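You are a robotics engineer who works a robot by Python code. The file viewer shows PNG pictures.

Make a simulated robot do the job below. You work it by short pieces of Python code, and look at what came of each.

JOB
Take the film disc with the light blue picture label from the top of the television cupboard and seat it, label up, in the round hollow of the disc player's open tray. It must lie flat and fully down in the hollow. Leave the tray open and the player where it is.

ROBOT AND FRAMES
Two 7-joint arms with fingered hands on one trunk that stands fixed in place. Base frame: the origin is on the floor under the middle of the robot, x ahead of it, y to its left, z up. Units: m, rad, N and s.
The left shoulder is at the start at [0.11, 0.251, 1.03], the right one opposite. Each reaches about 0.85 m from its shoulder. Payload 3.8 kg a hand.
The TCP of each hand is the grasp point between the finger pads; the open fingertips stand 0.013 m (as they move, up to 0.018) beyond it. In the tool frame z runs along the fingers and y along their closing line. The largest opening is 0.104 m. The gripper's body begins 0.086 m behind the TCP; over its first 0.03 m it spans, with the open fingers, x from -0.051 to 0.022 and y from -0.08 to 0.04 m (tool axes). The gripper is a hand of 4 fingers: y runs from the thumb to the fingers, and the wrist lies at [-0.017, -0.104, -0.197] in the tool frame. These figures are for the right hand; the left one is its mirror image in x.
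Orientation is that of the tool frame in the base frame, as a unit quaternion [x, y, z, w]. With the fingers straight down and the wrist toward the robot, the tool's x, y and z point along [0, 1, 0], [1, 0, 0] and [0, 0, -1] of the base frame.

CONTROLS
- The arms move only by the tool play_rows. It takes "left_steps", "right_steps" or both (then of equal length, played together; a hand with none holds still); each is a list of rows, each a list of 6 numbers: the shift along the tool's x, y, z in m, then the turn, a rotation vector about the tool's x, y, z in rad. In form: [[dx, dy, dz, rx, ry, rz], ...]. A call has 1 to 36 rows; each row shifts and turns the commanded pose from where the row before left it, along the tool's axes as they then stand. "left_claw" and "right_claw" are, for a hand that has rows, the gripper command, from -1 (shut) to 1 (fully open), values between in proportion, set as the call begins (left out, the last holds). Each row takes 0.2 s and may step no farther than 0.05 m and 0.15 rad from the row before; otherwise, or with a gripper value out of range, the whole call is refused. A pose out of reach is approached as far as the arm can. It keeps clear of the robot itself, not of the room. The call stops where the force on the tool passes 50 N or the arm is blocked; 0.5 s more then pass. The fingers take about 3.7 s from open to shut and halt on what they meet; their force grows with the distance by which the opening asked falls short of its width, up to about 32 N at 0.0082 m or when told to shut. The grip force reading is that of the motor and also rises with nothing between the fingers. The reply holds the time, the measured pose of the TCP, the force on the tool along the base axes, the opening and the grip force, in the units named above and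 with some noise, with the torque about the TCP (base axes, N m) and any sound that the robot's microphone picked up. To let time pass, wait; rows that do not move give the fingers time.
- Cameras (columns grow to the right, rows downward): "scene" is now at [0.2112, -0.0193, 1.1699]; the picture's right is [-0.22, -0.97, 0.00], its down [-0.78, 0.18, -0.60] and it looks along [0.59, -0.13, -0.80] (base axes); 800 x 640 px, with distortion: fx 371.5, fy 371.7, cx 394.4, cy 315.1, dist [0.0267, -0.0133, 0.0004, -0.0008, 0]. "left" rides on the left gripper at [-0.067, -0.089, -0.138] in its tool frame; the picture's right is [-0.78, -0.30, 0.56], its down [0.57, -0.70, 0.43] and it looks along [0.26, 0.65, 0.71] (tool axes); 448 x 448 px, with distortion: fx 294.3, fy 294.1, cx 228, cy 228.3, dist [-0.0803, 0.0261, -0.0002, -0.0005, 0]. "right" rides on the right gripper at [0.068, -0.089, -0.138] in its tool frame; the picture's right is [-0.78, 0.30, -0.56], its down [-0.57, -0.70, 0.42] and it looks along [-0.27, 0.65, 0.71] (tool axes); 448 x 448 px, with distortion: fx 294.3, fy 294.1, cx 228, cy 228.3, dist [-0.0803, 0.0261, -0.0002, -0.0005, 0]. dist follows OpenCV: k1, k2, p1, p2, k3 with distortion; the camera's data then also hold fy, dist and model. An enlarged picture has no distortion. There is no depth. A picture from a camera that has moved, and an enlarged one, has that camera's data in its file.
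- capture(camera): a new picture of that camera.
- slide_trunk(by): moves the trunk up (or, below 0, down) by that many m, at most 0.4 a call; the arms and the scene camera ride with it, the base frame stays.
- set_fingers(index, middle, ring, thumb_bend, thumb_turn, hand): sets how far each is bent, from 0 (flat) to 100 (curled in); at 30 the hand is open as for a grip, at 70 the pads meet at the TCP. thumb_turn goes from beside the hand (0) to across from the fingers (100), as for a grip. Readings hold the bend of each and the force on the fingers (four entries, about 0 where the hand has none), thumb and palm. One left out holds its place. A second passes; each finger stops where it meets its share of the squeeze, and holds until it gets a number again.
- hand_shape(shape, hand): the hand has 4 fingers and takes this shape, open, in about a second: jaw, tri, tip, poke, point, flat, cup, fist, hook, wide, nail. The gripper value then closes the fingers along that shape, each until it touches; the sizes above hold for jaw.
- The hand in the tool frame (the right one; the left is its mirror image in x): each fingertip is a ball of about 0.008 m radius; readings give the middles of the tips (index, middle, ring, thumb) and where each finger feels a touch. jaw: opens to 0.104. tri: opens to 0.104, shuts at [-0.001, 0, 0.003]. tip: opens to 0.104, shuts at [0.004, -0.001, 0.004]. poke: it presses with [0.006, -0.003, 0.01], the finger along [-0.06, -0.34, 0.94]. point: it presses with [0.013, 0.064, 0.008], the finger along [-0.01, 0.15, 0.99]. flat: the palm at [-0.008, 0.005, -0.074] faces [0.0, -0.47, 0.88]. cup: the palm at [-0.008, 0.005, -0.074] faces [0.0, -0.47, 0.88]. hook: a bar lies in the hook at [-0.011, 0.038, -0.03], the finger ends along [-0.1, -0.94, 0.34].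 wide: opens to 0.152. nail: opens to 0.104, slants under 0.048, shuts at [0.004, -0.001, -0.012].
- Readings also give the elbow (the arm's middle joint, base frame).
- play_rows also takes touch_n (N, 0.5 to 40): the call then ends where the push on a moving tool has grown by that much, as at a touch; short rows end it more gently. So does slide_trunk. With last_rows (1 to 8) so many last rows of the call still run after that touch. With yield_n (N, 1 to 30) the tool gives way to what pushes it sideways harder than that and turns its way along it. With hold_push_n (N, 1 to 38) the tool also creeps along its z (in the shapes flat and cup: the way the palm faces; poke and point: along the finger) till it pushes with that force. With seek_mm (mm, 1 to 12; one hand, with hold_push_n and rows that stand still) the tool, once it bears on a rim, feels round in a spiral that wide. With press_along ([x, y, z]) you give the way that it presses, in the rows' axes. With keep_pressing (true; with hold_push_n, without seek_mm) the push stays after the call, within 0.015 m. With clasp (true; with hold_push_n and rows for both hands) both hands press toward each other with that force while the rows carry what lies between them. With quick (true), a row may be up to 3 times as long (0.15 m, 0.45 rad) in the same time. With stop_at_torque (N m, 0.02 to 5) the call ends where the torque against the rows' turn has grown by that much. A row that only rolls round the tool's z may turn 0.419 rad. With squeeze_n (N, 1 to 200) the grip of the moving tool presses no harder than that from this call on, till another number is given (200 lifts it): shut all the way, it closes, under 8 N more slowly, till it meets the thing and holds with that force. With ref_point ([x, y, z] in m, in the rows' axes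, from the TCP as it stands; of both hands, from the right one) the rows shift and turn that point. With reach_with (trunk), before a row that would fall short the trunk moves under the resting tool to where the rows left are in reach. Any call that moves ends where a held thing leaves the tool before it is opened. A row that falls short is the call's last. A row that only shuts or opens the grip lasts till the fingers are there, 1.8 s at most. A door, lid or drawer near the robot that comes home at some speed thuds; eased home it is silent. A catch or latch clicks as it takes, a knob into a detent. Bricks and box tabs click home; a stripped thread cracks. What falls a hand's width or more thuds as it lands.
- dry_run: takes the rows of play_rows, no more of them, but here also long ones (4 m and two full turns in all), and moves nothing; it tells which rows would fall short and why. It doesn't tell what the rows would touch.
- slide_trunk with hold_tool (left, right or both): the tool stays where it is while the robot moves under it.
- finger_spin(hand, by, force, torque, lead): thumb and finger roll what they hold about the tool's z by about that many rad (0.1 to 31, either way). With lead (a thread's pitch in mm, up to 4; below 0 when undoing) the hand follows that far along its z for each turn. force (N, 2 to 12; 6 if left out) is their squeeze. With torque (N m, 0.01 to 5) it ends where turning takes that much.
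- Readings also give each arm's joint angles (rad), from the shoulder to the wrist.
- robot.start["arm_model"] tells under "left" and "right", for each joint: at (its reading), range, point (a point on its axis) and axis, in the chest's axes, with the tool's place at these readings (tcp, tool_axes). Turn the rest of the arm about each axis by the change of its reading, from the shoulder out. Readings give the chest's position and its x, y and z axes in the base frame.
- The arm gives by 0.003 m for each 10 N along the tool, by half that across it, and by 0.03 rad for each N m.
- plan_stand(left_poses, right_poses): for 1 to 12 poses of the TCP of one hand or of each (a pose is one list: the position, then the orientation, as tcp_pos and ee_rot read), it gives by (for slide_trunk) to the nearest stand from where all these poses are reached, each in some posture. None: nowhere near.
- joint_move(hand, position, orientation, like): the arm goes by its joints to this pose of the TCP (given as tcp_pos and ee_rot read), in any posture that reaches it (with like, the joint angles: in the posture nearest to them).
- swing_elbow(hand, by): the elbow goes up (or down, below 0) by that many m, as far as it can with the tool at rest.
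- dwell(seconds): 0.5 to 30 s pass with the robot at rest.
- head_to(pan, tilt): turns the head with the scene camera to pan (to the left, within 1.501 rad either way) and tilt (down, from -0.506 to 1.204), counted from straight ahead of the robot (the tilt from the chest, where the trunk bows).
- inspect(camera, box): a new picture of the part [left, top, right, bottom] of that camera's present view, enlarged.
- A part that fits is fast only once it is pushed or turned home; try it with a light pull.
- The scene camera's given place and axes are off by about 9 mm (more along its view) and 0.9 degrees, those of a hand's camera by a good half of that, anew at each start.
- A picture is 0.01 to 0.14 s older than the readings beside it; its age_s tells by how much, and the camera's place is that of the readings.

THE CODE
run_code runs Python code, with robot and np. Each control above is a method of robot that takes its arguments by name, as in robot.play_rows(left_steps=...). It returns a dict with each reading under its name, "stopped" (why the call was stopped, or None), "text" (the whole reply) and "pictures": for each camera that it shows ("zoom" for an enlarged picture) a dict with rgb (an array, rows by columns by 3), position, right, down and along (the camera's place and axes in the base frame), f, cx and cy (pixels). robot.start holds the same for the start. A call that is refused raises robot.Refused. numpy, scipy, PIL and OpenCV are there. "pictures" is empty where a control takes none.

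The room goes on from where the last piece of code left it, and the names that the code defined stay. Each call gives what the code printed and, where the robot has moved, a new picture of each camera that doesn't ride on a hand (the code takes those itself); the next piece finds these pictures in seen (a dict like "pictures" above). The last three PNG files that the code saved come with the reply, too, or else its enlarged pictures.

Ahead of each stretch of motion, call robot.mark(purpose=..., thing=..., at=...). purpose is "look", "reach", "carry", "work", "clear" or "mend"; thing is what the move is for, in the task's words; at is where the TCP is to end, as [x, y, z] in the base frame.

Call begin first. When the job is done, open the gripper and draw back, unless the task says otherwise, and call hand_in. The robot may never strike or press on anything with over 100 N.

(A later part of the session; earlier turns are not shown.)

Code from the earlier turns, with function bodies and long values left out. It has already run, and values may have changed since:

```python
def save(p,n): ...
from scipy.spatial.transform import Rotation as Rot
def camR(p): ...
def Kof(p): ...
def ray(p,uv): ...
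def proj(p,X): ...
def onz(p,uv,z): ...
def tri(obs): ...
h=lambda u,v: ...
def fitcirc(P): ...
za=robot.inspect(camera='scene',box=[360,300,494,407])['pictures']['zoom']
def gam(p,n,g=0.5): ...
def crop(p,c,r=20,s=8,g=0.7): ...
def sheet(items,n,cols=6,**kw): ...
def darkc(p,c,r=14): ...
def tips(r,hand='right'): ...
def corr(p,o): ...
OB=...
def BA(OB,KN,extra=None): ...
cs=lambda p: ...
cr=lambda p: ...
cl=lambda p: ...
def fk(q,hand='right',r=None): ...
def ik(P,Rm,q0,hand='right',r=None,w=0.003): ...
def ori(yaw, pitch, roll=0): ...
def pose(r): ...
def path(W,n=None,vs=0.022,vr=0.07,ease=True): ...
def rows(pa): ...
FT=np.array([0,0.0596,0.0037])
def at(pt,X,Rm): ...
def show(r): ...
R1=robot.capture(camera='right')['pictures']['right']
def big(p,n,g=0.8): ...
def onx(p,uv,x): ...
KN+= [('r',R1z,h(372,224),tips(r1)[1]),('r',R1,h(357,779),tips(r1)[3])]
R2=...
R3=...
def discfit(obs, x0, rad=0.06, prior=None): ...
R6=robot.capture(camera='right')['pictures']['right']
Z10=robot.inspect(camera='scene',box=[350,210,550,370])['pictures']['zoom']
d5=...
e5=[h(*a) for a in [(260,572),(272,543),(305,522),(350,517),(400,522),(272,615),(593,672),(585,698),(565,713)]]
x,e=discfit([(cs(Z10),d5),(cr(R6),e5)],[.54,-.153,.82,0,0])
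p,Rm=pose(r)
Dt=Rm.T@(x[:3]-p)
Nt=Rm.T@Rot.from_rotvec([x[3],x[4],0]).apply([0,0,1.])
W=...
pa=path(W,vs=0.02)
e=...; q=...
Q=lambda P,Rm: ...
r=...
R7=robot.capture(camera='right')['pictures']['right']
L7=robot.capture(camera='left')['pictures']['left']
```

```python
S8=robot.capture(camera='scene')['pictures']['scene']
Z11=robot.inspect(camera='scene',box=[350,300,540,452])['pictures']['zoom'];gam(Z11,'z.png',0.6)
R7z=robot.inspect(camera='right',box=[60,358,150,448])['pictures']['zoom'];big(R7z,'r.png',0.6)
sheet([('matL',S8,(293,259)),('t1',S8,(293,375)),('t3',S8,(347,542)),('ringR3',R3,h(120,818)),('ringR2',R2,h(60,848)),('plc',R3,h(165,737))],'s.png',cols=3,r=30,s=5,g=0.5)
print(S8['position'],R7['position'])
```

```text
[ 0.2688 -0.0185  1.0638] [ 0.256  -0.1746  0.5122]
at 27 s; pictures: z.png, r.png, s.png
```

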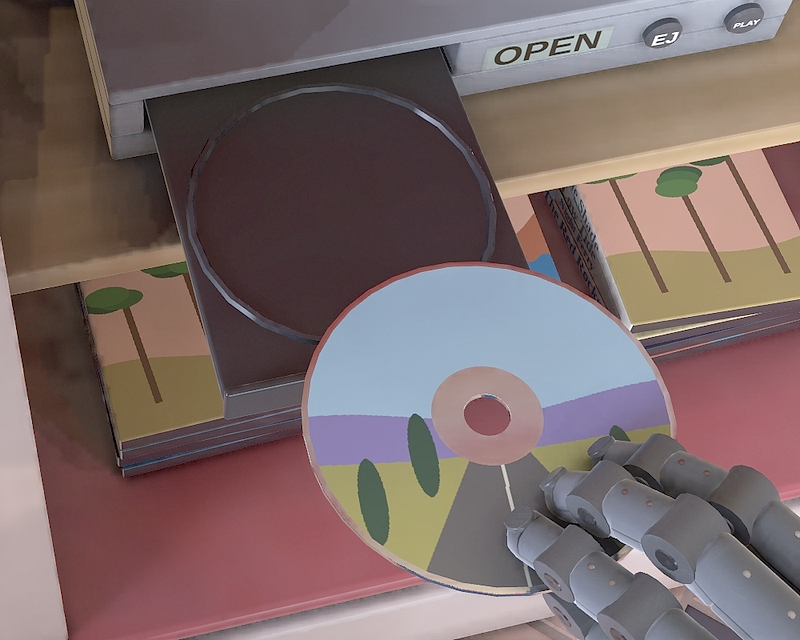

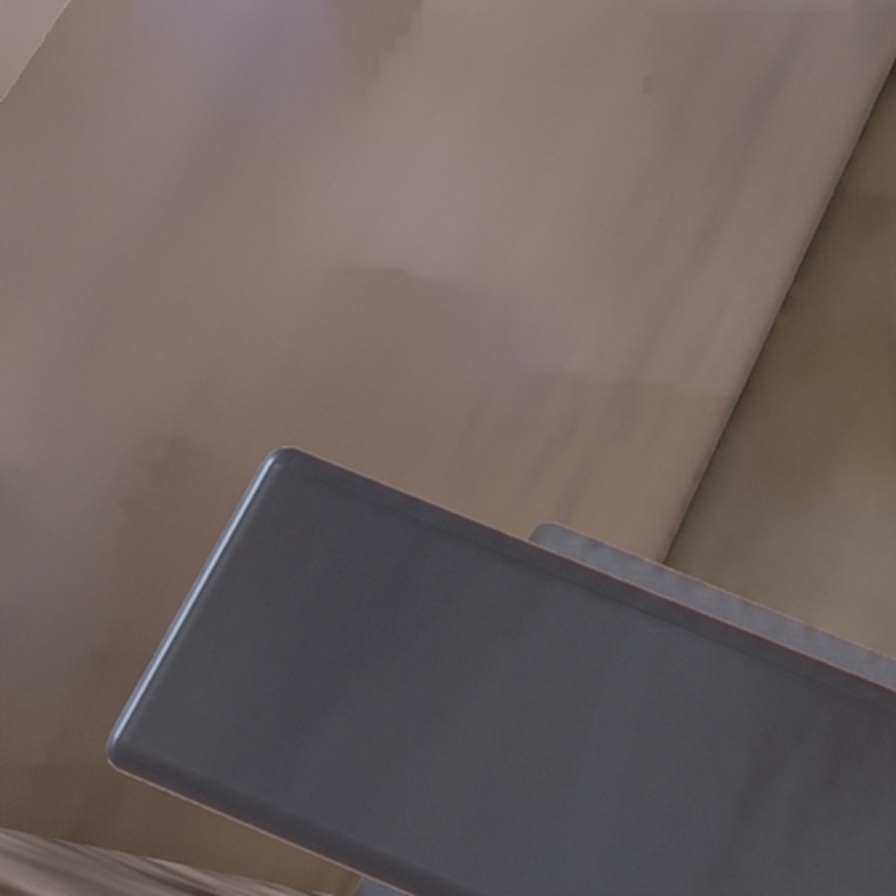

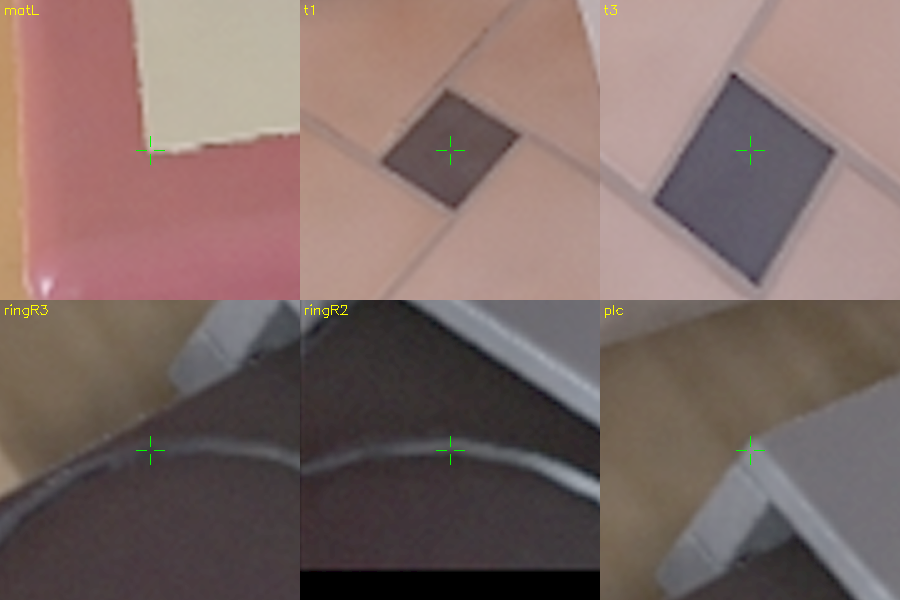

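```python
OB['matL'][0].append(('s',S8,(292.8,259.6)));OB['t1'][0].append(('s',S8,darkc(S8,(293,375),22)));OB['t3'][0].append(('s',S8,darkc(S8,(346,547),26)))
OB['lipL'][0].extend([('s',Z11,(226,395)),('r',R7z,h(282,455))])
OB['plc']=([('s',za,(72,182)),('s',Z11,(106,97)),('r',R1,h(135,821)),('r',R3,h(165,736)),('r',R7z,h(540,524))],None)
OB['held']=([('s',Z11,(487,414)),('r',R7,h(416,640))],None)
O,zt,zl=BA(OB,KN,extra=lambda O,zt,zl:[(zt-0.8066)/0.0007]);print(O)
ringA=[(168,322),(180,272),(213,222),(265,187),(330,172),(400,179),(462,208),(508,256),(529,318),(519,385),(480,436),(420,469),(350,480),(280,466),(220,433),(182,382)]
ringB=[(192,205),(205,155),(240,113),(290,93),(340,88),(400,100),(450,131),(484,178),(491,225),(200,258),(232,301),(280,331)]
ringC=[h(140,816),h(200,835),h(240,868),h(60,842),h(35,880)]
for rad in (0.062,0.063,0.064):
    print(rad,discfit([(cs(za),ringA),(cs(Z11),ringB),(cr(R3),[h(135,816),h(170,821),h(100,822),h(64,847)]),(cr(R2),[h(60,847),h(20,850),h(110,861)])],[.585,-.155,.515,0,0],rad=rad,prior=np.array([1,1,1,.001,.001])))
for z in (0.51,0.515,0.52): print(z,fitcirc(onz(cs(za),ringA,z)),fitcirc(onz(cs(Z11),ringB,z)))
for z in (0.505,0.51,0.515): print(z,'tray edges',onz(cs(za),[(114,190),(199,527),(476,125),(593,450)],z).round(4).tolist())
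print('lip top/bot',onx(cr(R7z),h(500,527),0.515),onx(cr(R7z),h(250,833),0.515))
d6=[(302,420),(313,358),(350,305),(410,271),(475,261),(545,274),(605,308),(650,358),(675,420),(318,485),(360,543),(420,581),(490,596)]
e6=[h(*a) for a in [(259,578),(272,545),(305,523),(350,518),(400,523),(280,630),(340,679),(420,713),(500,724),(560,712),(590,675)]]
x,e=discfit([(cs(Z11),d6),(cr(R7),e6)],[.455,-.16,.6,0,0]);print(x,e)
p,Rm=pose(r);Dt=Rm.T@(x[:3]-p); Nt=Rm.T@Rot.from_rotvec([x[3],x[4],0]).apply([0,0,1.]); print(Dt,Nt)
print(proj(cs(Z11),tips(r)))
```

```text
cost 26.921775411299482 n 62 zt,zl [0.8063 0.5265] [0.0005 0.0008]
t1 [ 0.8921  0.1695 -0.    ] [0.0023 0.002  0.0005]
t2 [ 0.5923  0.3702 -0.    ] [0.0022 0.002  0.0005]
t3 [0.3889 0.0711 0.    ] [0.0018 0.0014 0.0005]
t4 [ 0.4882 -0.4307 -0.    ] [0.0022 0.0019 0.0005]
matL [0.5507 0.0244 0.806 ] [0.0007 0.0006 0.0005]
matR [ 0.5507 -0.6254  0.8063] [0.0011 0.0017 0.0007]
hole [ 0.5784 -0.1188  0.8079] [0.0009 0.0007 0.0007]
red [ 0.644  -0.3678  0.8266] [0.0016 0.0011 0.0017]
P [ 0.6149 -0.3061  0.8275] [0.0012 0.0008 0.0014]
AV [ 0.6249 -0.3702  0.8273] [0.0015 0.0011 0.0016]
lipR [ 0.5132 -0.2254  0.5263] [0.001  0.0009 0.0009]
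lipL [ 0.5124 -0.0876  0.5267] [0.0008 0.0006 0.0007]
plc [ 0.6494 -0.0708  0.5366] [0.0006 0.0007 0.0008]
held [ 0.455  -0.1584  0.5981] [0.0007 0.0005 0.0007]
{'s': array([-0.0051, -0.0007, -0.0069, -0.0005,  0.0061, -0.0046]), 'l': array([-0.0019, -0.0017, -0.0027,  0.0026,  0.004 , -0.004 ]), 'r': array([ 0.0081, -0.0001, -0.0009, -0.0048, -0.0041,  0.0077])}
0.062 (array([ 0.5874, -0.1558,  0.5164, -0.0017,  0.0005]), np.float64(1.972452864668858))
0.063 (array([ 0.5888, -0.1564,  0.5138, -0.0004,  0.0021]), np.float64(2.026800973868437))
0.064 (array([ 0.5902, -0.1569,  0.5113,  0.0009,  0.0037]), np.float64(2.693996291638038))
0.51 (array([ 0.5915, -0.1575]), np.float64(0.06288969466027484), np.float64(0.0005203712901952948)) (array([ 0.5913, -0.1575]), np.float64(0.0633833876910077), np.float64(0.0005482034137665631))
0.515 (array([ 0.5886, -0.1564]), np.float64(0.06241745312640031), np.float64(0.0005164637988710727)) (array([ 0.5884, -0.1562]), np.float64(0.062817220611238), np.float64(0.0005433066302842945))
0.52 (array([ 0.5857, -0.1553]), np.float64(0.06194521159251973), np.float64(0.0005125563075468402)) (array([ 0.5855, -0.1549]), np.float64(0.06225105353146169), np.float64(0.000538409846802042))
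0.505 tray edges [[0.6662, -0.0886, 0.505], [0.5277, -0.0893, 0.505], [0.6657, -0.2271, 0.505], [0.5263, -0.2256, 0.505]]
0.51 tray edges [[0.6627, -0.0881, 0.51], [0.5253, -0.0887, 0.51], [0.6623, -0.2255, 0.51], [0.524, -0.2241, 0.51]]
0.515 tray edges [[0.6593, -0.0875, 0.515], [0.523, -0.0882, 0.515], [0.6589, -0.2239, 0.515], [0.5216, -0.2225, 0.515]]
lip top/bot [ 0.515  -0.1061  0.5279] [ 0.515  -0.0993  0.5049]
[ 0.4539 -0.1585  0.5984 -0.0305  0.1066] 1.8479496340831372
[-0.0167 -0.0036  0.0411] [-0.0273  0.9939  0.1072]
[[534.0889 542.0627]
 [571.8814 499.845 ]
 [618.0567 464.4069]
 [546.311  543.9802]]
at 27 s; pictures: none, as the robot has not moved
```

```python
p,Rm=pose(r)
Rf=Rot.from_rotvec([0.015,0.065,0]).as_matrix()@Rm
Dc=np.array([0.5405,-0.1563,0.5242+0.007])
Pf=Dc-Rf@Dt; print(Pf,Rf@Nt, Pf+Rf@np.array(r['right_fingertips'][3]))
pa=path([(p,Rm),(Pf+[-0.025,0,0.022],Rot.from_rotvec([0.01,0.045,0]).as_matrix()@Rm),(Pf,Rf)],vs=0.012)
dr=robot.dry_run(right_steps=rows(pa)); print(dr['text'])
if 'every row is in reach' in dr['text']:
    robot.mark(purpose='carry',thing='film disc with the light blue picture label',at=list(map(float,Pf+[0.001,0,-0.007])))
    r=robot.play_rows(right_steps=rows(pa)); show(r); r9=r
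    R8=robot.capture(camera='right')['pictures']['right'];big(R8,'r.png',0.6)
    Z12=robot.inspect(camera='scene',box=[360,305,520,433])['pictures']['zoom'];gam(Z12,'z.png',0.6)
    R8z=robot.inspect(camera='right',box=[110,210,310,410])['pictures']['zoom'];big(R8z,'rz.png',0.6)
```

```text
[ 0.4969 -0.1627  0.5375] [0.1707 0.0156 0.9852] [ 0.4982 -0.1618  0.5289]
every row is in reach
right fingertips at the last pose, as now bent (base frame): [[0.497, -0.154, 0.54], [0.506, -0.169, 0.541], [0.513, -0.187, 0.54], [0.498, -0.16, 0.527]]
stopped None t 29.2
  tcp_pos [0.4966, -0.1613, 0.5366]
  ft_force [0.0, 0.4, -0.1]
  torque [0.0, 0.0, 0.01]
  finger_gap 0.0001
  grip_force 9.8
  bend [71.0, 71.0, 71.0, 70.0, 100.0]
  finger forces [6.6, 0.9, 1.4, 0.0, 9.7, 0.1]
  joint angles [0.073, 0.251, -0.26, 1.388, -0.054, 1.161, 0.298]
  elbow [0.0899, -0.323, 0.6175]
  ypr [30.1  2.5  2.5]
[[ 0.4963 -0.1532  0.5408]
 [ 0.5058 -0.1688  0.5411]
 [ 0.5136 -0.1874  0.5394]
 [ 0.4985 -0.1604  0.5283]]
  right_touch [[0.0075, -0.0017, 0.0032], [-0.0111, -0.0009, 0.0031], [-0.0307, -0.0015, 0.0007], [-0.0013, -0.0039, 0.0043]]
  right joints allow a turn about the tool's z of [1.396, -2.269]
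at 29 s; pictures: scene, r.png, z.png, rz.png
```

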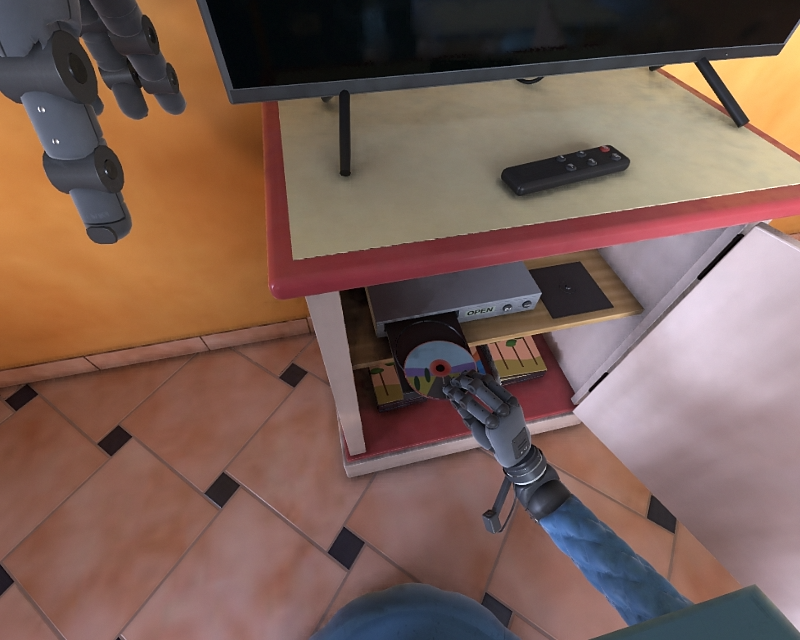

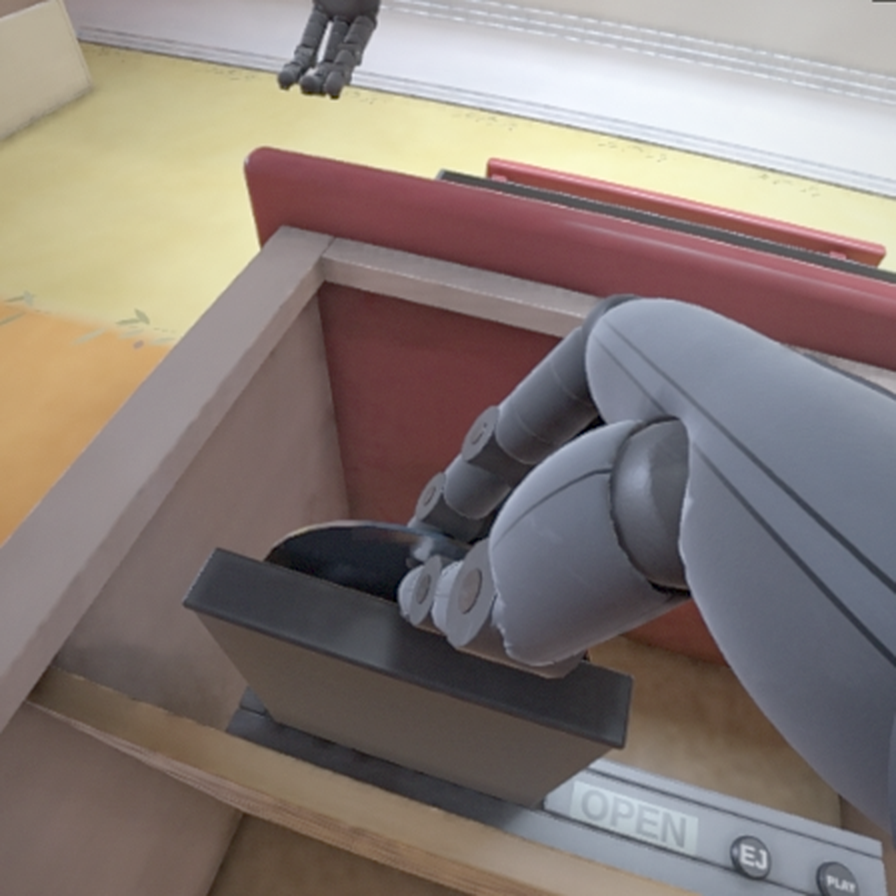

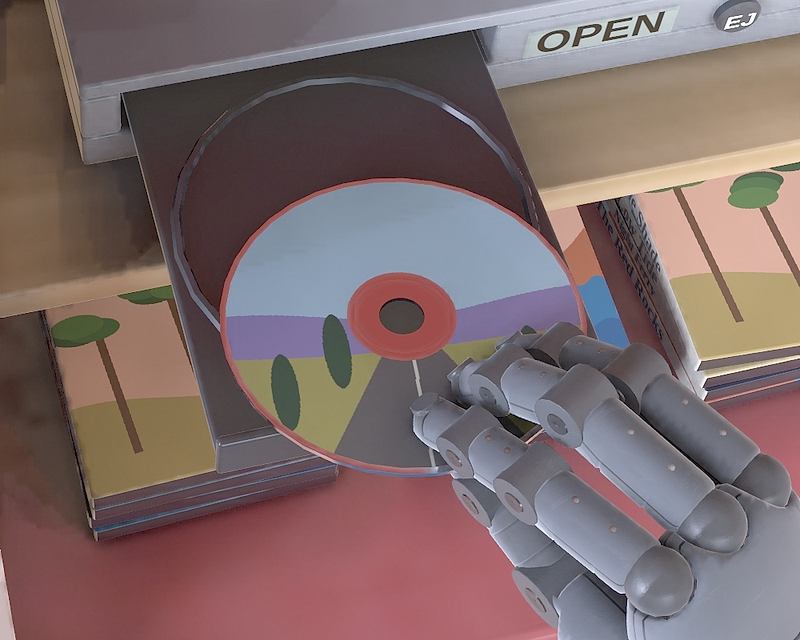

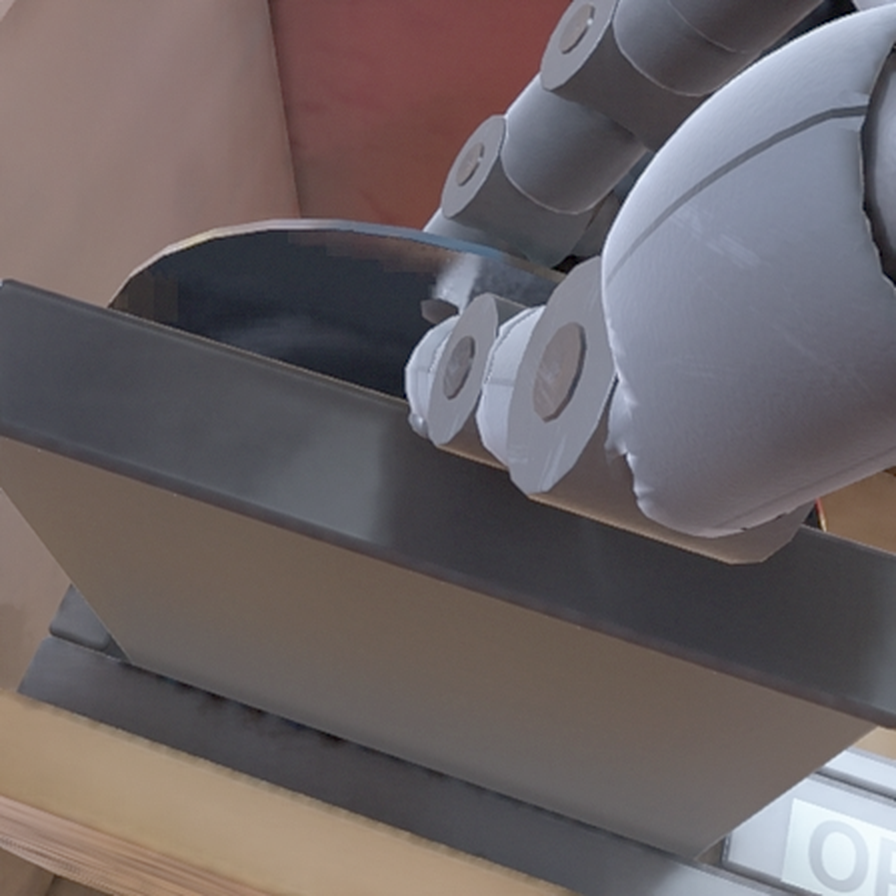

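```python
print('lipL',tri([(cs(Z12),(217,444)),(cr(R8),h(217,548))]),'lipR',onx(cr(R8),h(632,676),0.5125))
d7=[(219,320),(230,268),(268,218),(330,186),(395,178),(465,191),(522,222),(566,268),(586,322),(235,378),(275,428),(335,464),(405,476)]
e7=[h(*a) for a in [(110,300),(150,259),(215,231),(300,221),(400,229),(480,247)]]
x,e=discfit([(cs(Z12),d7),(cr(R8z),e7)],[.54,-.156,.53,0,0.17]);print(x,e)
ringD=[(177,213),(188,170),(225,120),(275,92),(335,80),(400,87),(460,111),(508,160),(531,215),(186,275),(212,318)]
print(fitcirc(onz(cs(Z12),ringD,0.515)))
print('underside at lip',x[2]-0.0012+(x[0]-0.5165)*np.tan(x[4]),'nose',x[2]-0.0012-0.06*np.sin(x[4]))
print(onz(cs(Z12),(402,315),x[2]))
```

```text
lipL (array([ 0.5121, -0.0872,  0.5274]), [0.0002, 0.0002]) lipR [ 0.5125 -0.2247  0.5277]
[ 0.5412 -0.1566  0.5306 -0.0053  0.1314] 0.6971071878360304
(array([ 0.5882, -0.156 ]), np.float64(0.0626948583139395), np.float64(0.0003884137835749219))
underside at lip 0.5326496228224826 nose 0.5215148424159832
[ 0.5421 -0.1572  0.5306]
at 29 s; pictures: none, as the robot has not moved
```

```python
p,Rm=pose(r)
Rf=Rot.from_rotvec([0.004,0.04,0]).as_matrix()@Rm
pa=path([(p,Rm),(p+[0.0005,0.0003,-0.0042],Rf)],n=4)
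r=robot.play_rows(right_steps=rows(pa)); show(r); r10=r
Z13=robot.inspect(camera='scene',box=[360,305,520,433])['pictures']['zoom'];gam(Z13,'z.png',0.6)
R9z=robot.inspect(camera='right',box=[110,210,310,410])['pictures']['zoom'];big(R9z,'rz.png',0.6)
```

```text
stopped None t 30.2
  tcp_pos [0.4977, -0.1616, 0.5324]
  ft_force [-0.3, 0.1, 0.2]
  torque [-0.04, 0.01, -0.02]
  finger_gap 0.0001
  grip_force 9.8
  bend [71.0, 71.0, 71.0, 69.0, 100.0]
  finger forces [6.6, 0.9, 1.2, 0.0, 9.0, 0.0]
  joint angles [0.059, 0.257, -0.26, 1.412, -0.045, 1.112, 0.312]
  elbow [0.0872, -0.3234, 0.6189]
  ypr [30.2  4.7  4.1]
[[ 0.4976 -0.1535  0.5366]
 [ 0.5071 -0.1691  0.5365]
 [ 0.5148 -0.1878  0.5343]
 [ 0.4987 -0.16    0.5243]]
  right_touch [[0.0073, -0.0013, 0.0034], [-0.0104, -0.0011, 0.0031], [-0.0292, -0.001, -0.0003], [0.0003, -0.0029, 0.003]]
  right joints allow a turn about the tool's z of [1.222, -2.269]
at 30 s; pictures: scene, z.png, rz.png
```

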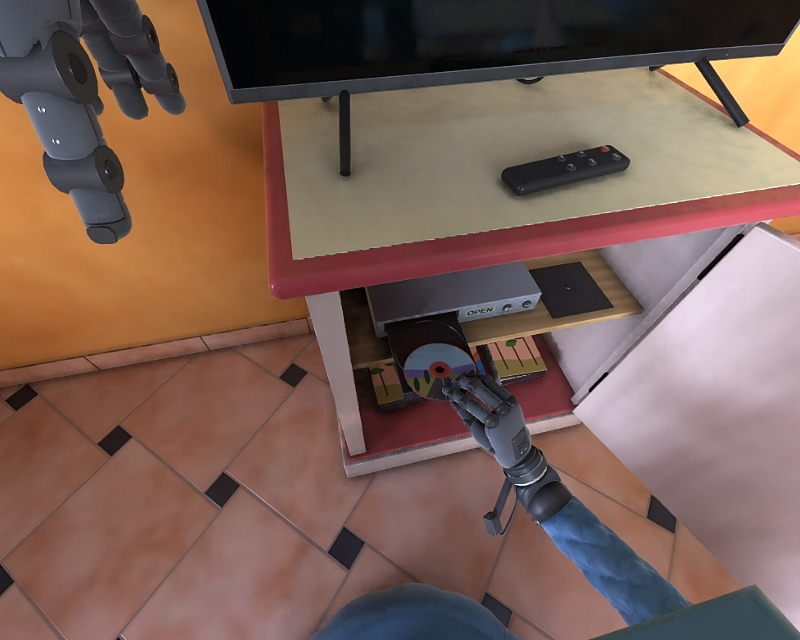

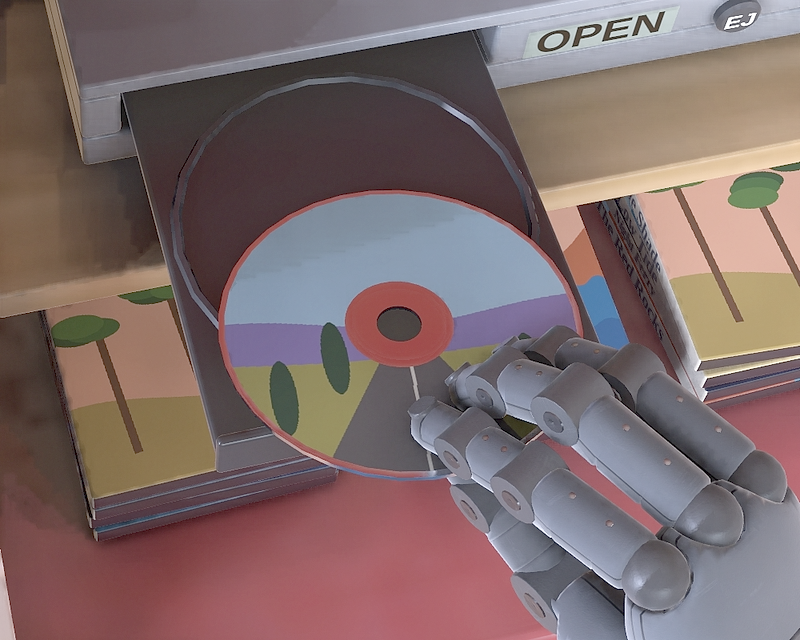

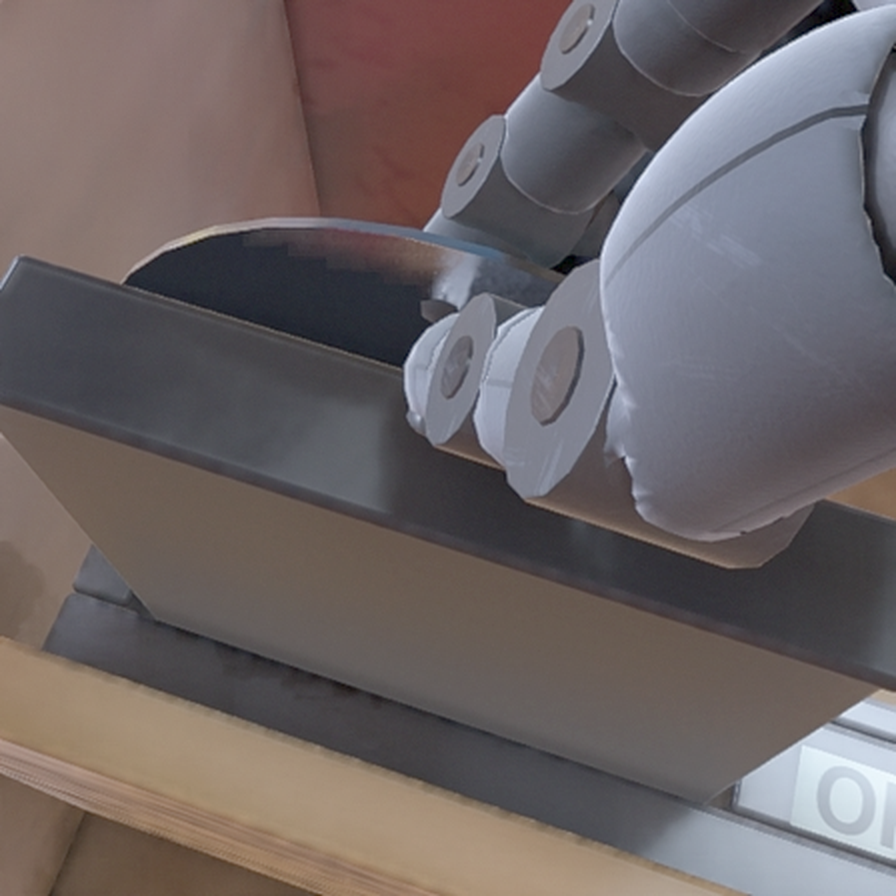

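```python
p,Rm=pose(r)
robot.mark(purpose='clear',thing='film disc with the light blue picture label',at=list(map(float,p)))
r=robot.play_rows(right_steps=[[0.]*6],right_claw=-0.45); show(r); r11=r
Z14=robot.inspect(camera='scene',box=[360,305,520,433])['pictures']['zoom'];gam(Z14,'z.png',0.6)
R10z=robot.inspect(camera='right',box=[110,210,310,410])['pictures']['zoom'];big(R10z,'rz.png',0.6)
```

```text
stopped None t 31.6
  tcp_pos [0.4976, -0.1618, 0.5323]
  ft_force [-0.6, 0.7, 0.0]
  torque [0.05, 0.0, -0.01]
  finger_gap 0.0265
  grip_force 0.2
  bend [59.0, 59.0, 59.0, 60.0, 100.0]
  finger forces [0.0, 0.1, 0.0, 0.0, 0.0, 0.0]
  joint angles [0.058, 0.258, -0.26, 1.412, -0.045, 1.112, 0.312]
  elbow [0.0872, -0.3234, 0.6189]
  ypr [30.2  4.7  4.1]
[[ 0.4988 -0.1523  0.5543]
 [ 0.5087 -0.1697  0.5535]
 [ 0.5154 -0.1889  0.5528]
 [ 0.4986 -0.1596  0.509 ]]
  left_mean force [-0.05, -0.1, -0.03]
  right_mean force [-0.17, -0.11, 0.06]
  right joints allow a turn about the tool's z of [1.222, -2.269]
at 32 s; pictures: scene, z.png, rz.png
```

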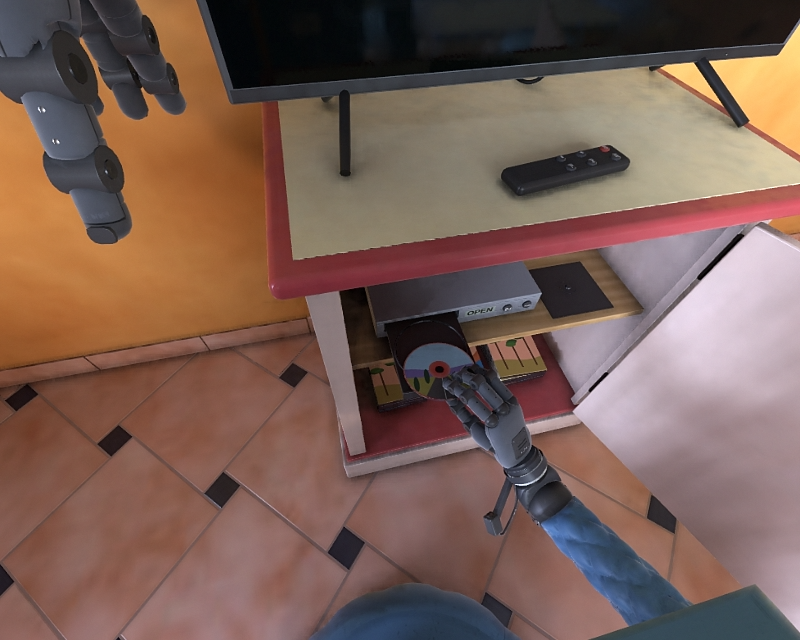

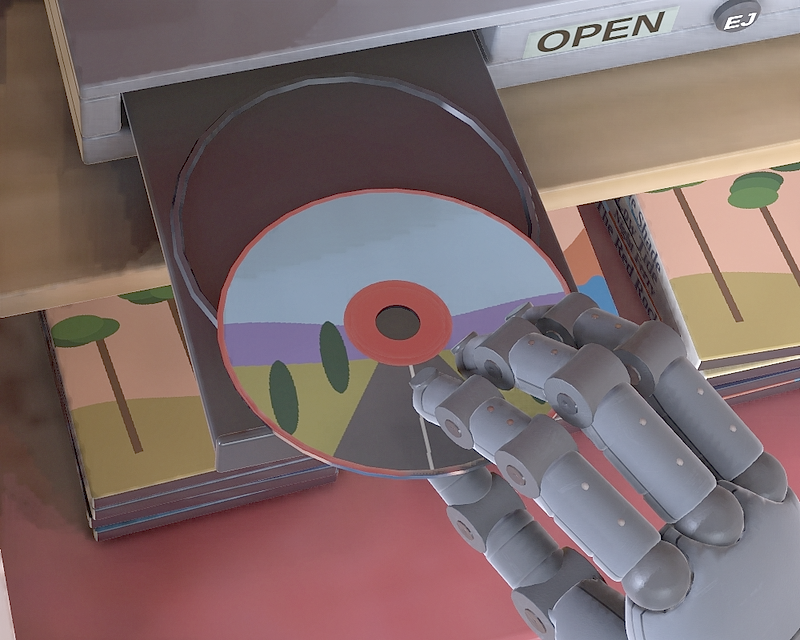

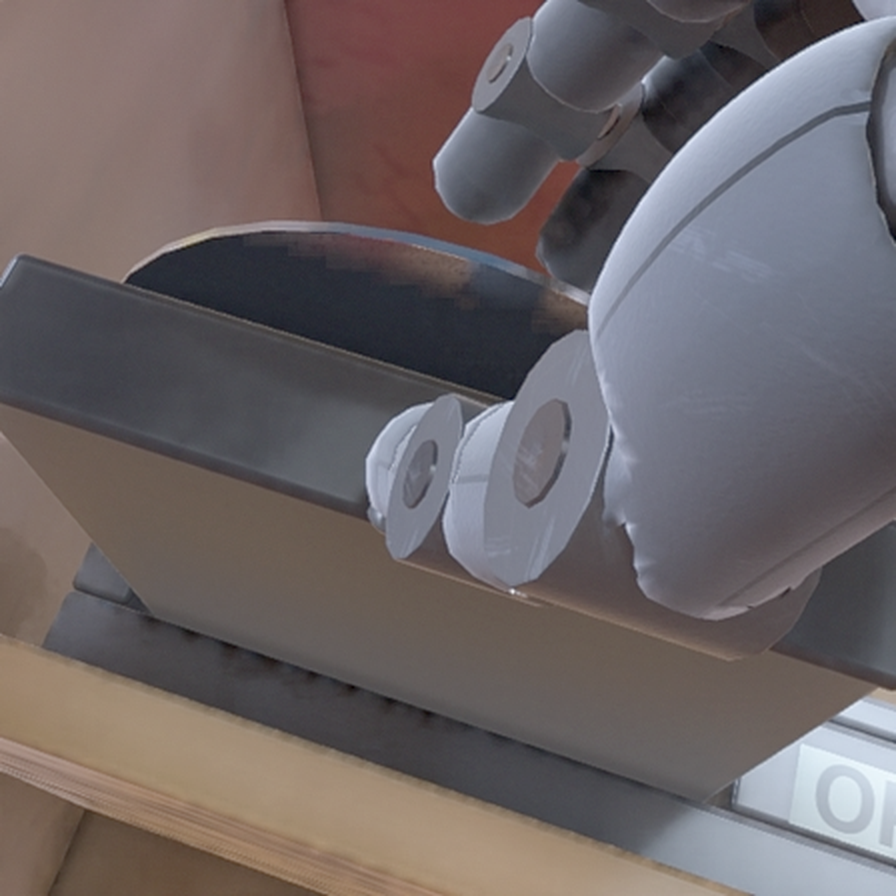

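```python
d8=[(217,326),(228,276),(266,227),(328,196),(393,188),(463,201),(520,231),(563,275),(233,383),(273,432),(333,467),(403,477)]
e8=[h(*a) for a in [(150,260),(215,232),(300,222),(400,232),(480,251),(570,286)]]
xd,e=discfit([(cs(Z14),d8),(cr(R10z),e8)],[.54,-.156,.525,0,0.17]);print(xd,e, onz(cs(Z14),(398,322),xd[2]))
p,Rm=pose(r)
Rs2=ori(13,49,-1.5)
F=np.array([xd[0]+0.012,xd[1],xd[2]-0.002+0.0075+0.007])
pa=path([(p,Rm),(np.array([0.501,-0.164,0.522]),ori(22,27,1.5)),at(FT,F,Rs2)],n=16)
for i,(pp,RR) in enumerate(pa):
    y=min(0.0215+0.014*(i*0.2),0.06)
    print((pp+RR@[0,y,0.004]).round(3),(pp+RR@[0,-y,0.003]).round(3),(pp+RR@[0,-.04,-0.048]).round(3))
print(robot.dry_run(right_steps=rows(pa))['text'])
```

```text
[ 0.5428 -0.1567  0.5242 -0.0222  0.1734] 1.1216232060987794 [ 0.543  -0.1568  0.5242]
[ 0.503 -0.16   0.553] [ 0.498 -0.16   0.511] [ 0.452 -0.185  0.496]
[ 0.504 -0.16   0.556] [ 0.497 -0.16   0.508] [ 0.451 -0.185  0.497]
[ 0.505 -0.16   0.558] [ 0.496 -0.161  0.504] [ 0.45  -0.185  0.498]
[ 0.507 -0.159  0.56 ] [ 0.495 -0.161  0.501] [ 0.449 -0.186  0.5  ]
[ 0.509 -0.159  0.561] [ 0.494 -0.163  0.497] [ 0.448 -0.186  0.501]
[ 0.512 -0.158  0.561] [ 0.492 -0.164  0.493] [ 0.447 -0.186  0.503]
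[ 0.515 -0.158  0.561] [ 0.49  -0.166  0.489] [ 0.446 -0.186  0.505]
[ 0.519 -0.157  0.561] [ 0.487 -0.167  0.485] [ 0.445 -0.186  0.506]
[ 0.523 -0.156  0.559] [ 0.485 -0.169  0.482] [ 0.444 -0.186  0.508]
[ 0.528 -0.156  0.558] [ 0.482 -0.171  0.478] [ 0.444 -0.186  0.509]
[ 0.533 -0.155  0.555] [ 0.479 -0.173  0.474] [ 0.444 -0.185  0.51 ]
[ 0.538 -0.155  0.552] [ 0.476 -0.175  0.47 ] [ 0.445 -0.185  0.511]
[ 0.543 -0.155  0.549] [ 0.473 -0.177  0.466] [ 0.446 -0.185  0.511]
[ 0.548 -0.155  0.546] [ 0.47  -0.178  0.463] [ 0.447 -0.184  0.511]
[ 0.552 -0.156  0.543] [ 0.468 -0.179  0.46 ] [ 0.448 -0.184  0.511]
[ 0.554 -0.156  0.539] [ 0.468 -0.18   0.459] [ 0.448 -0.184  0.511]
[ 0.555 -0.157  0.537] [ 0.467 -0.18   0.459] [ 0.449 -0.184  0.51 ]
every row is in reach
right fingertips at the last pose, as now bent (base frame): [[0.526, -0.155, 0.511], [0.531, -0.174, 0.512], [0.534, -0.194, 0.516], [0.495, -0.172, 0.483]]
at 32 s; pictures: scene
```

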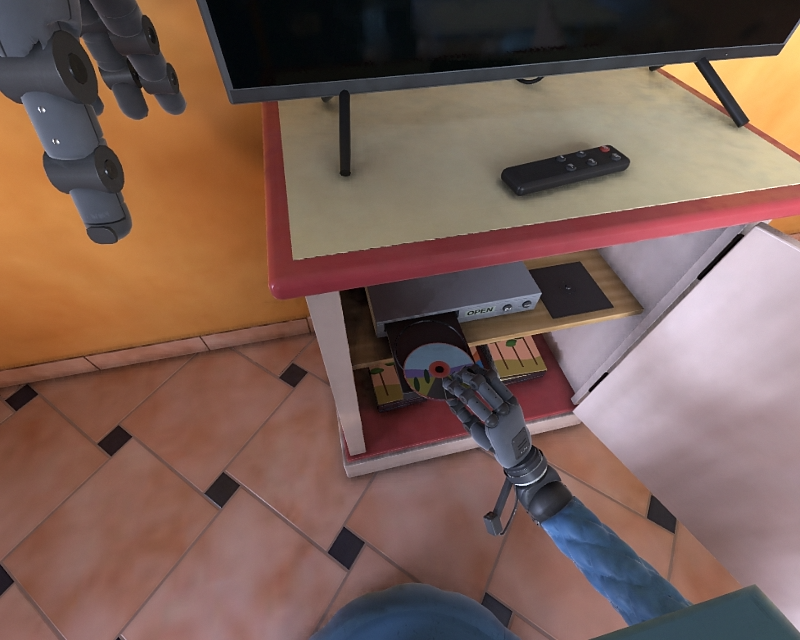

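```python
Rs2=ori(13,49,0)
pa=path([(p,Rm),(np.array([0.501,-0.164,0.522]),ori(22,27,2)),at(FT,F,Rs2)],n=17)
robot.mark(purpose='reach',thing='film disc with the light blue picture label',at=list(map(float,pa[-1][0]-[0,0,0.007])))
r=robot.play_rows(right_steps=rows(pa),right_claw=1); show(r); r12=r; print(F)
Z15=robot.inspect(camera='scene',box=[360,305,520,433])['pictures']['zoom'];gam(Z15,'z.png',0.6)
R11=robot.capture(camera='right')['pictures']['right'];big(R11,'r.png',0.6)
```

```text
stopped None t 35.3
  tcp_pos [0.5087, -0.167, 0.5003]
  ft_force [-1.2, 0.1, 0.1]
  torque [0.03, 0.01, -0.01]
  finger_gap 0.0971
  grip_force 0.1
  bend [30.0, 30.0, 30.0, 36.0, 98.0]
  finger forces [0.0, 0.0, 0.1, 0.0, 0.1, 0.0]
  joint angles [-0.147, 0.185, -0.195, 2.032, -0.11, -0.124, 0.175]
  elbow [0.0218, -0.3033, 0.6347]
  ypr [13.5 48.9  0.1]
[[ 0.5513 -0.1447  0.537 ]
 [ 0.5577 -0.166   0.5374]
 [ 0.5608 -0.191   0.5387]
 [ 0.4657 -0.1774  0.4604]]
  right joints allow a turn about the tool's z of [0.175, -5.236]
[ 0.5548 -0.1567  0.5367]
at 36 s; pictures: scene, z.png, r.png
```

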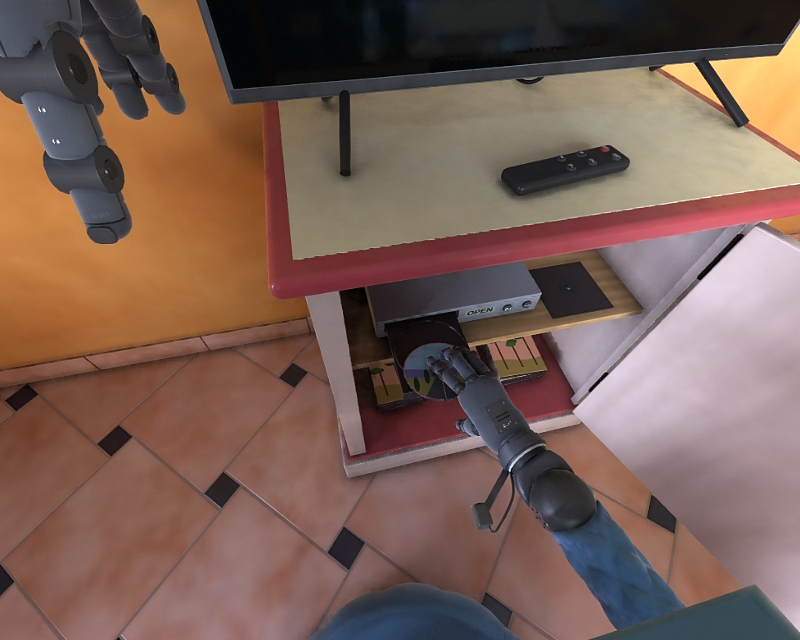

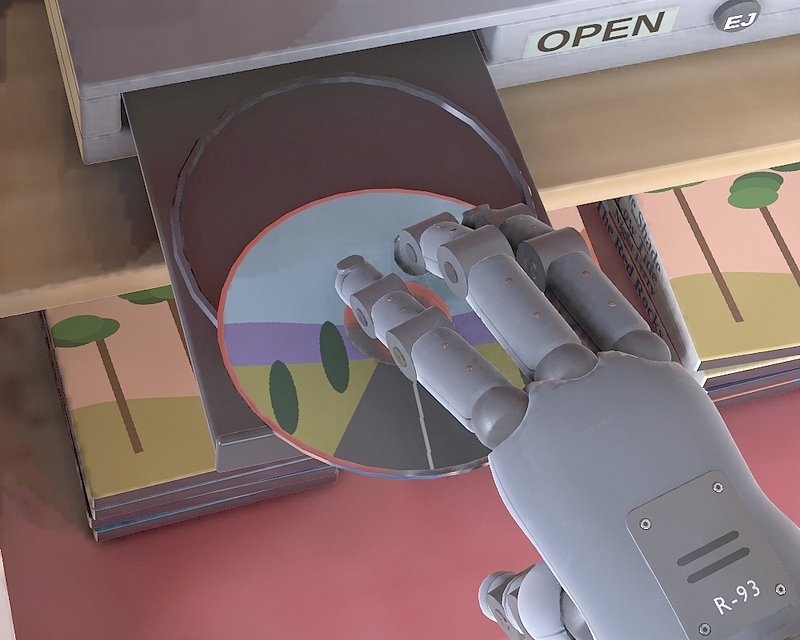

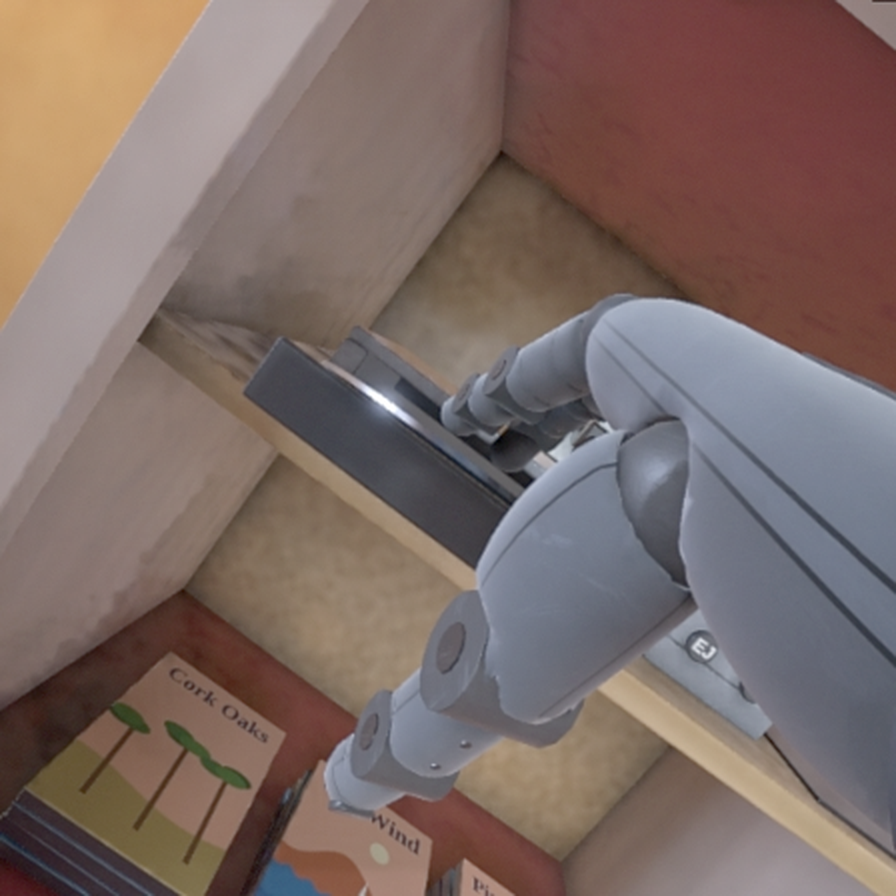

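```python
p,Rm=pose(r); dn=Rm.T@np.array([0,0,-1.])
r=robot.play_rows(right_steps=[[*map(float,dn*s),0,0,0] for s in [0.0022,0.002]+[0.0008]*5],touch_n=1.5); show(r); r13=r
p,Rm=pose(r); dn=Rm.T@np.array([0,0,-1.])
if tips(r)[0,2]<0.5325:
    n=11; u=np.linspace(0,1,n+1); u=0.5*u+0.5*(1-np.cos(np.pi*u))/2
    pa=[(p+np.array([0.0365,0.0005,-0.003])*s,Rm) for s in u]
    robot.mark(purpose='work',thing='film disc with the light blue picture label',at=list(map(float,p+[0.0455,0.0005,-0.0085])))
    r=robot.play_rows(right_steps=[[0.]*6]+rows(pa),hold_push_n=1.5,press_along=list(map(float,dn))); show(r); r14=r
Z16=robot.inspect(camera='scene',box=[360,300,494,407])['pictures']['zoom'];gam(Z16,'z.png',0.6)
R12=robot.capture(camera='right')['pictures']['right'];big(R12,'r.png',0.6)
```

```text
stopped None t 39.3
  tcp_pos [0.5085, -0.1658, 0.4921]
  ft_force [-0.4, -0.3, 1.0]
  torque [0.0, -0.02, -0.03]
  finger_gap 0.0971
  grip_force 0.1
  bend [30.0, 30.0, 30.0, 36.0, 98.0]
  finger forces [0.2, 0.1, 0.0, 0.1, 0.0, 0.1]
  joint angles [-0.143, 0.178, -0.195, 1.998, -0.112, -0.094, 0.173]
  elbow [0.0226, -0.3038, 0.6344]
  ypr [13.6 48.8  0.2]
[[ 0.551  -0.1436  0.5289]
 [ 0.5575 -0.1648  0.5293]
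 [ 0.5605 -0.1898  0.5305]
 [ 0.4655 -0.1761  0.4521]]
  right joints allow a turn about the tool's z of [0.175, -5.236]
stopped None t 42.2
  tcp_pos [0.5451, -0.1654, 0.4866]
  ft_force [-0.1, 0.5, 1.4]
  torque [0.04, 0.0, 0.02]
  finger_gap 0.0936
  grip_force 0.1
  bend [33.0, 30.0, 30.0, 36.0, 98.0]
  finger forces [0.9, 0.0, 0.1, 0.1, 0.1, 0.0]
  joint angles [-0.026, 0.18, -0.209, 1.913, -0.094, -0.12, 0.182]
  elbow [0.0603, -0.3017, 0.6236]
  ypr [13.6 48.8  0.2]
[[ 0.5858 -0.1433  0.5236]
 [ 0.5941 -0.1644  0.5238]
 [ 0.5971 -0.1894  0.525 ]
 [ 0.5021 -0.1757  0.4466]]
  right_touch [[0.0109, 0.0529, 0.0072], None, None, None]
  right joints allow a turn about the tool's z of [0.175, -2.094]
at 42 s; pictures: scene, z.png, r.png
```

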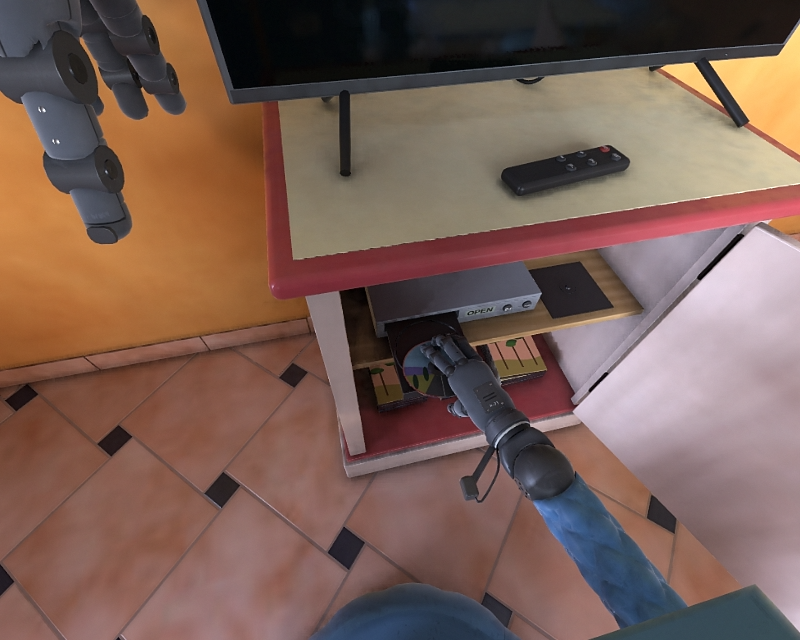

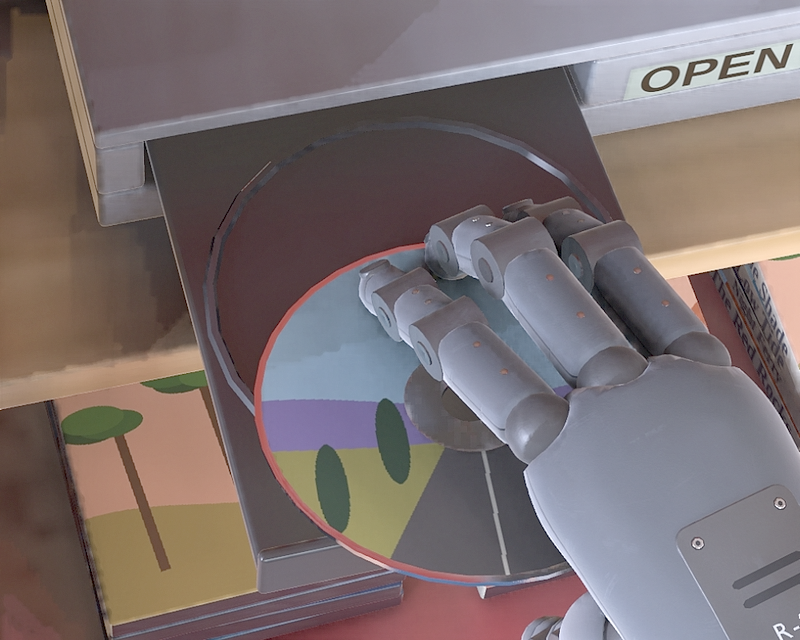

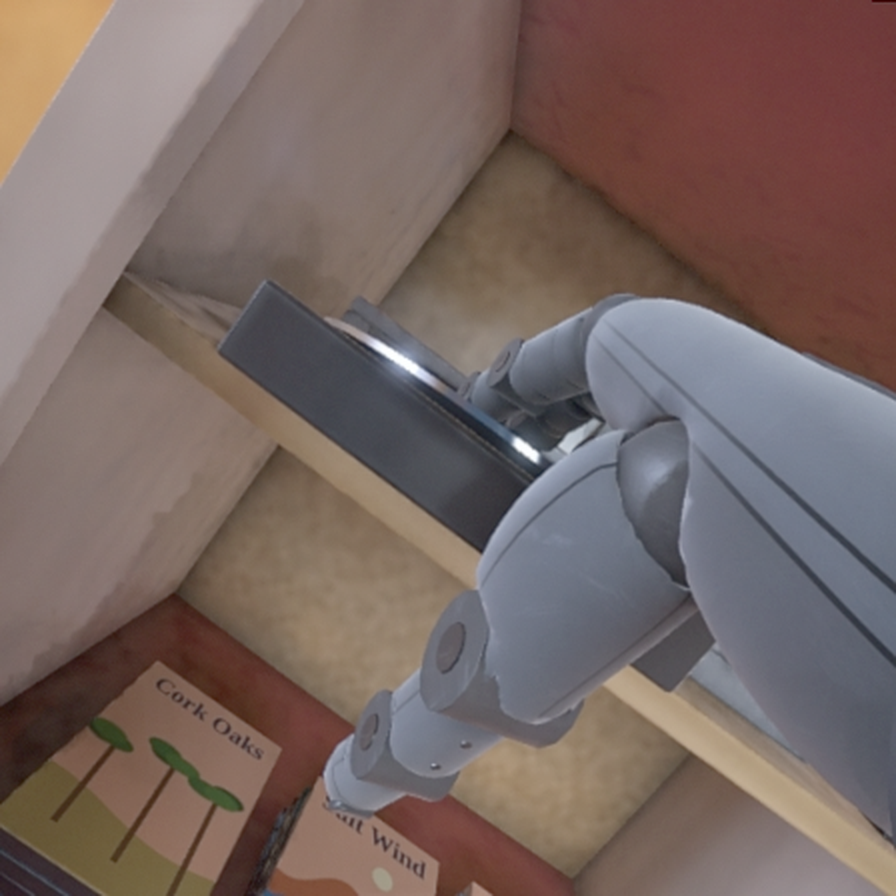

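```python
d9=[(254,400),(268,342),(312,287),(375,252),(275,475),(325,530),(400,571),(485,584)]
def dfit1(pc,pts,x0): return discfit([(cs(pc),pts)],x0,prior=np.array([1,1,.0005,.01,.02]))
print(dfit1(Z16,d9,[.545,-.156,.524,0,.17]))
p,Rm=pose(r); dn=Rm.T@np.array([0,0,-1.])
n=5; u=np.linspace(0,1,n+1)
pa=[(p+np.array([0.011,0.0,-0.0012])*s,Rm) for s in u]
robot.mark(purpose='work',thing='film disc with the light blue picture label',at=list(map(float,pa[-1][0])))
r=robot.play_rows(right_steps=[[0.]*6]*3+rows(pa),hold_push_n=2,press_along=list(map(float,dn))); show(r); r15=r
Z17=robot.inspect(camera='scene',box=[360,300,494,407])['pictures']['zoom'];gam(Z17,'z.png',0.6)
R13=robot.capture(camera='right')['pictures']['right'];big(R13,'r.png',0.6)
```

```text
(array([ 0.5479, -0.1567,  0.524 , -0.0002,  0.1534]), np.float64(0.35001285523230535))
stopped None t 44.6
  tcp_pos [0.5565, -0.1654, 0.494]
  ft_force [0.0, 0.3, 4.9]
  torque [0.07, -0.15, 0.07]
  finger_gap 0.0947
  grip_force 0.1
  bend [36.0, 30.0, 30.0, 36.0, 98.0]
  finger forces [4.4, 0.0, 0.0, 0.1, 0.0, 0.0]
  joint angles [0.007, 0.176, -0.209, 1.909, -0.093, -0.141, 0.183]
  elbow [0.0663, -0.3006, 0.6152]
  ypr [13.4 48.3  0.3]
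[[ 0.5929 -0.1453  0.5225]
 [ 0.6051 -0.1648  0.5316]
 [ 0.6081 -0.1898  0.5328]
 [ 0.5138 -0.1754  0.4536]]
  right_touch [[0.0105, 0.0443, 0.0093], None, None, None]
  right joints allow a turn about the tool's z of [0.175, -2.094]
at 45 s; pictures: scene, z.png, r.png
```

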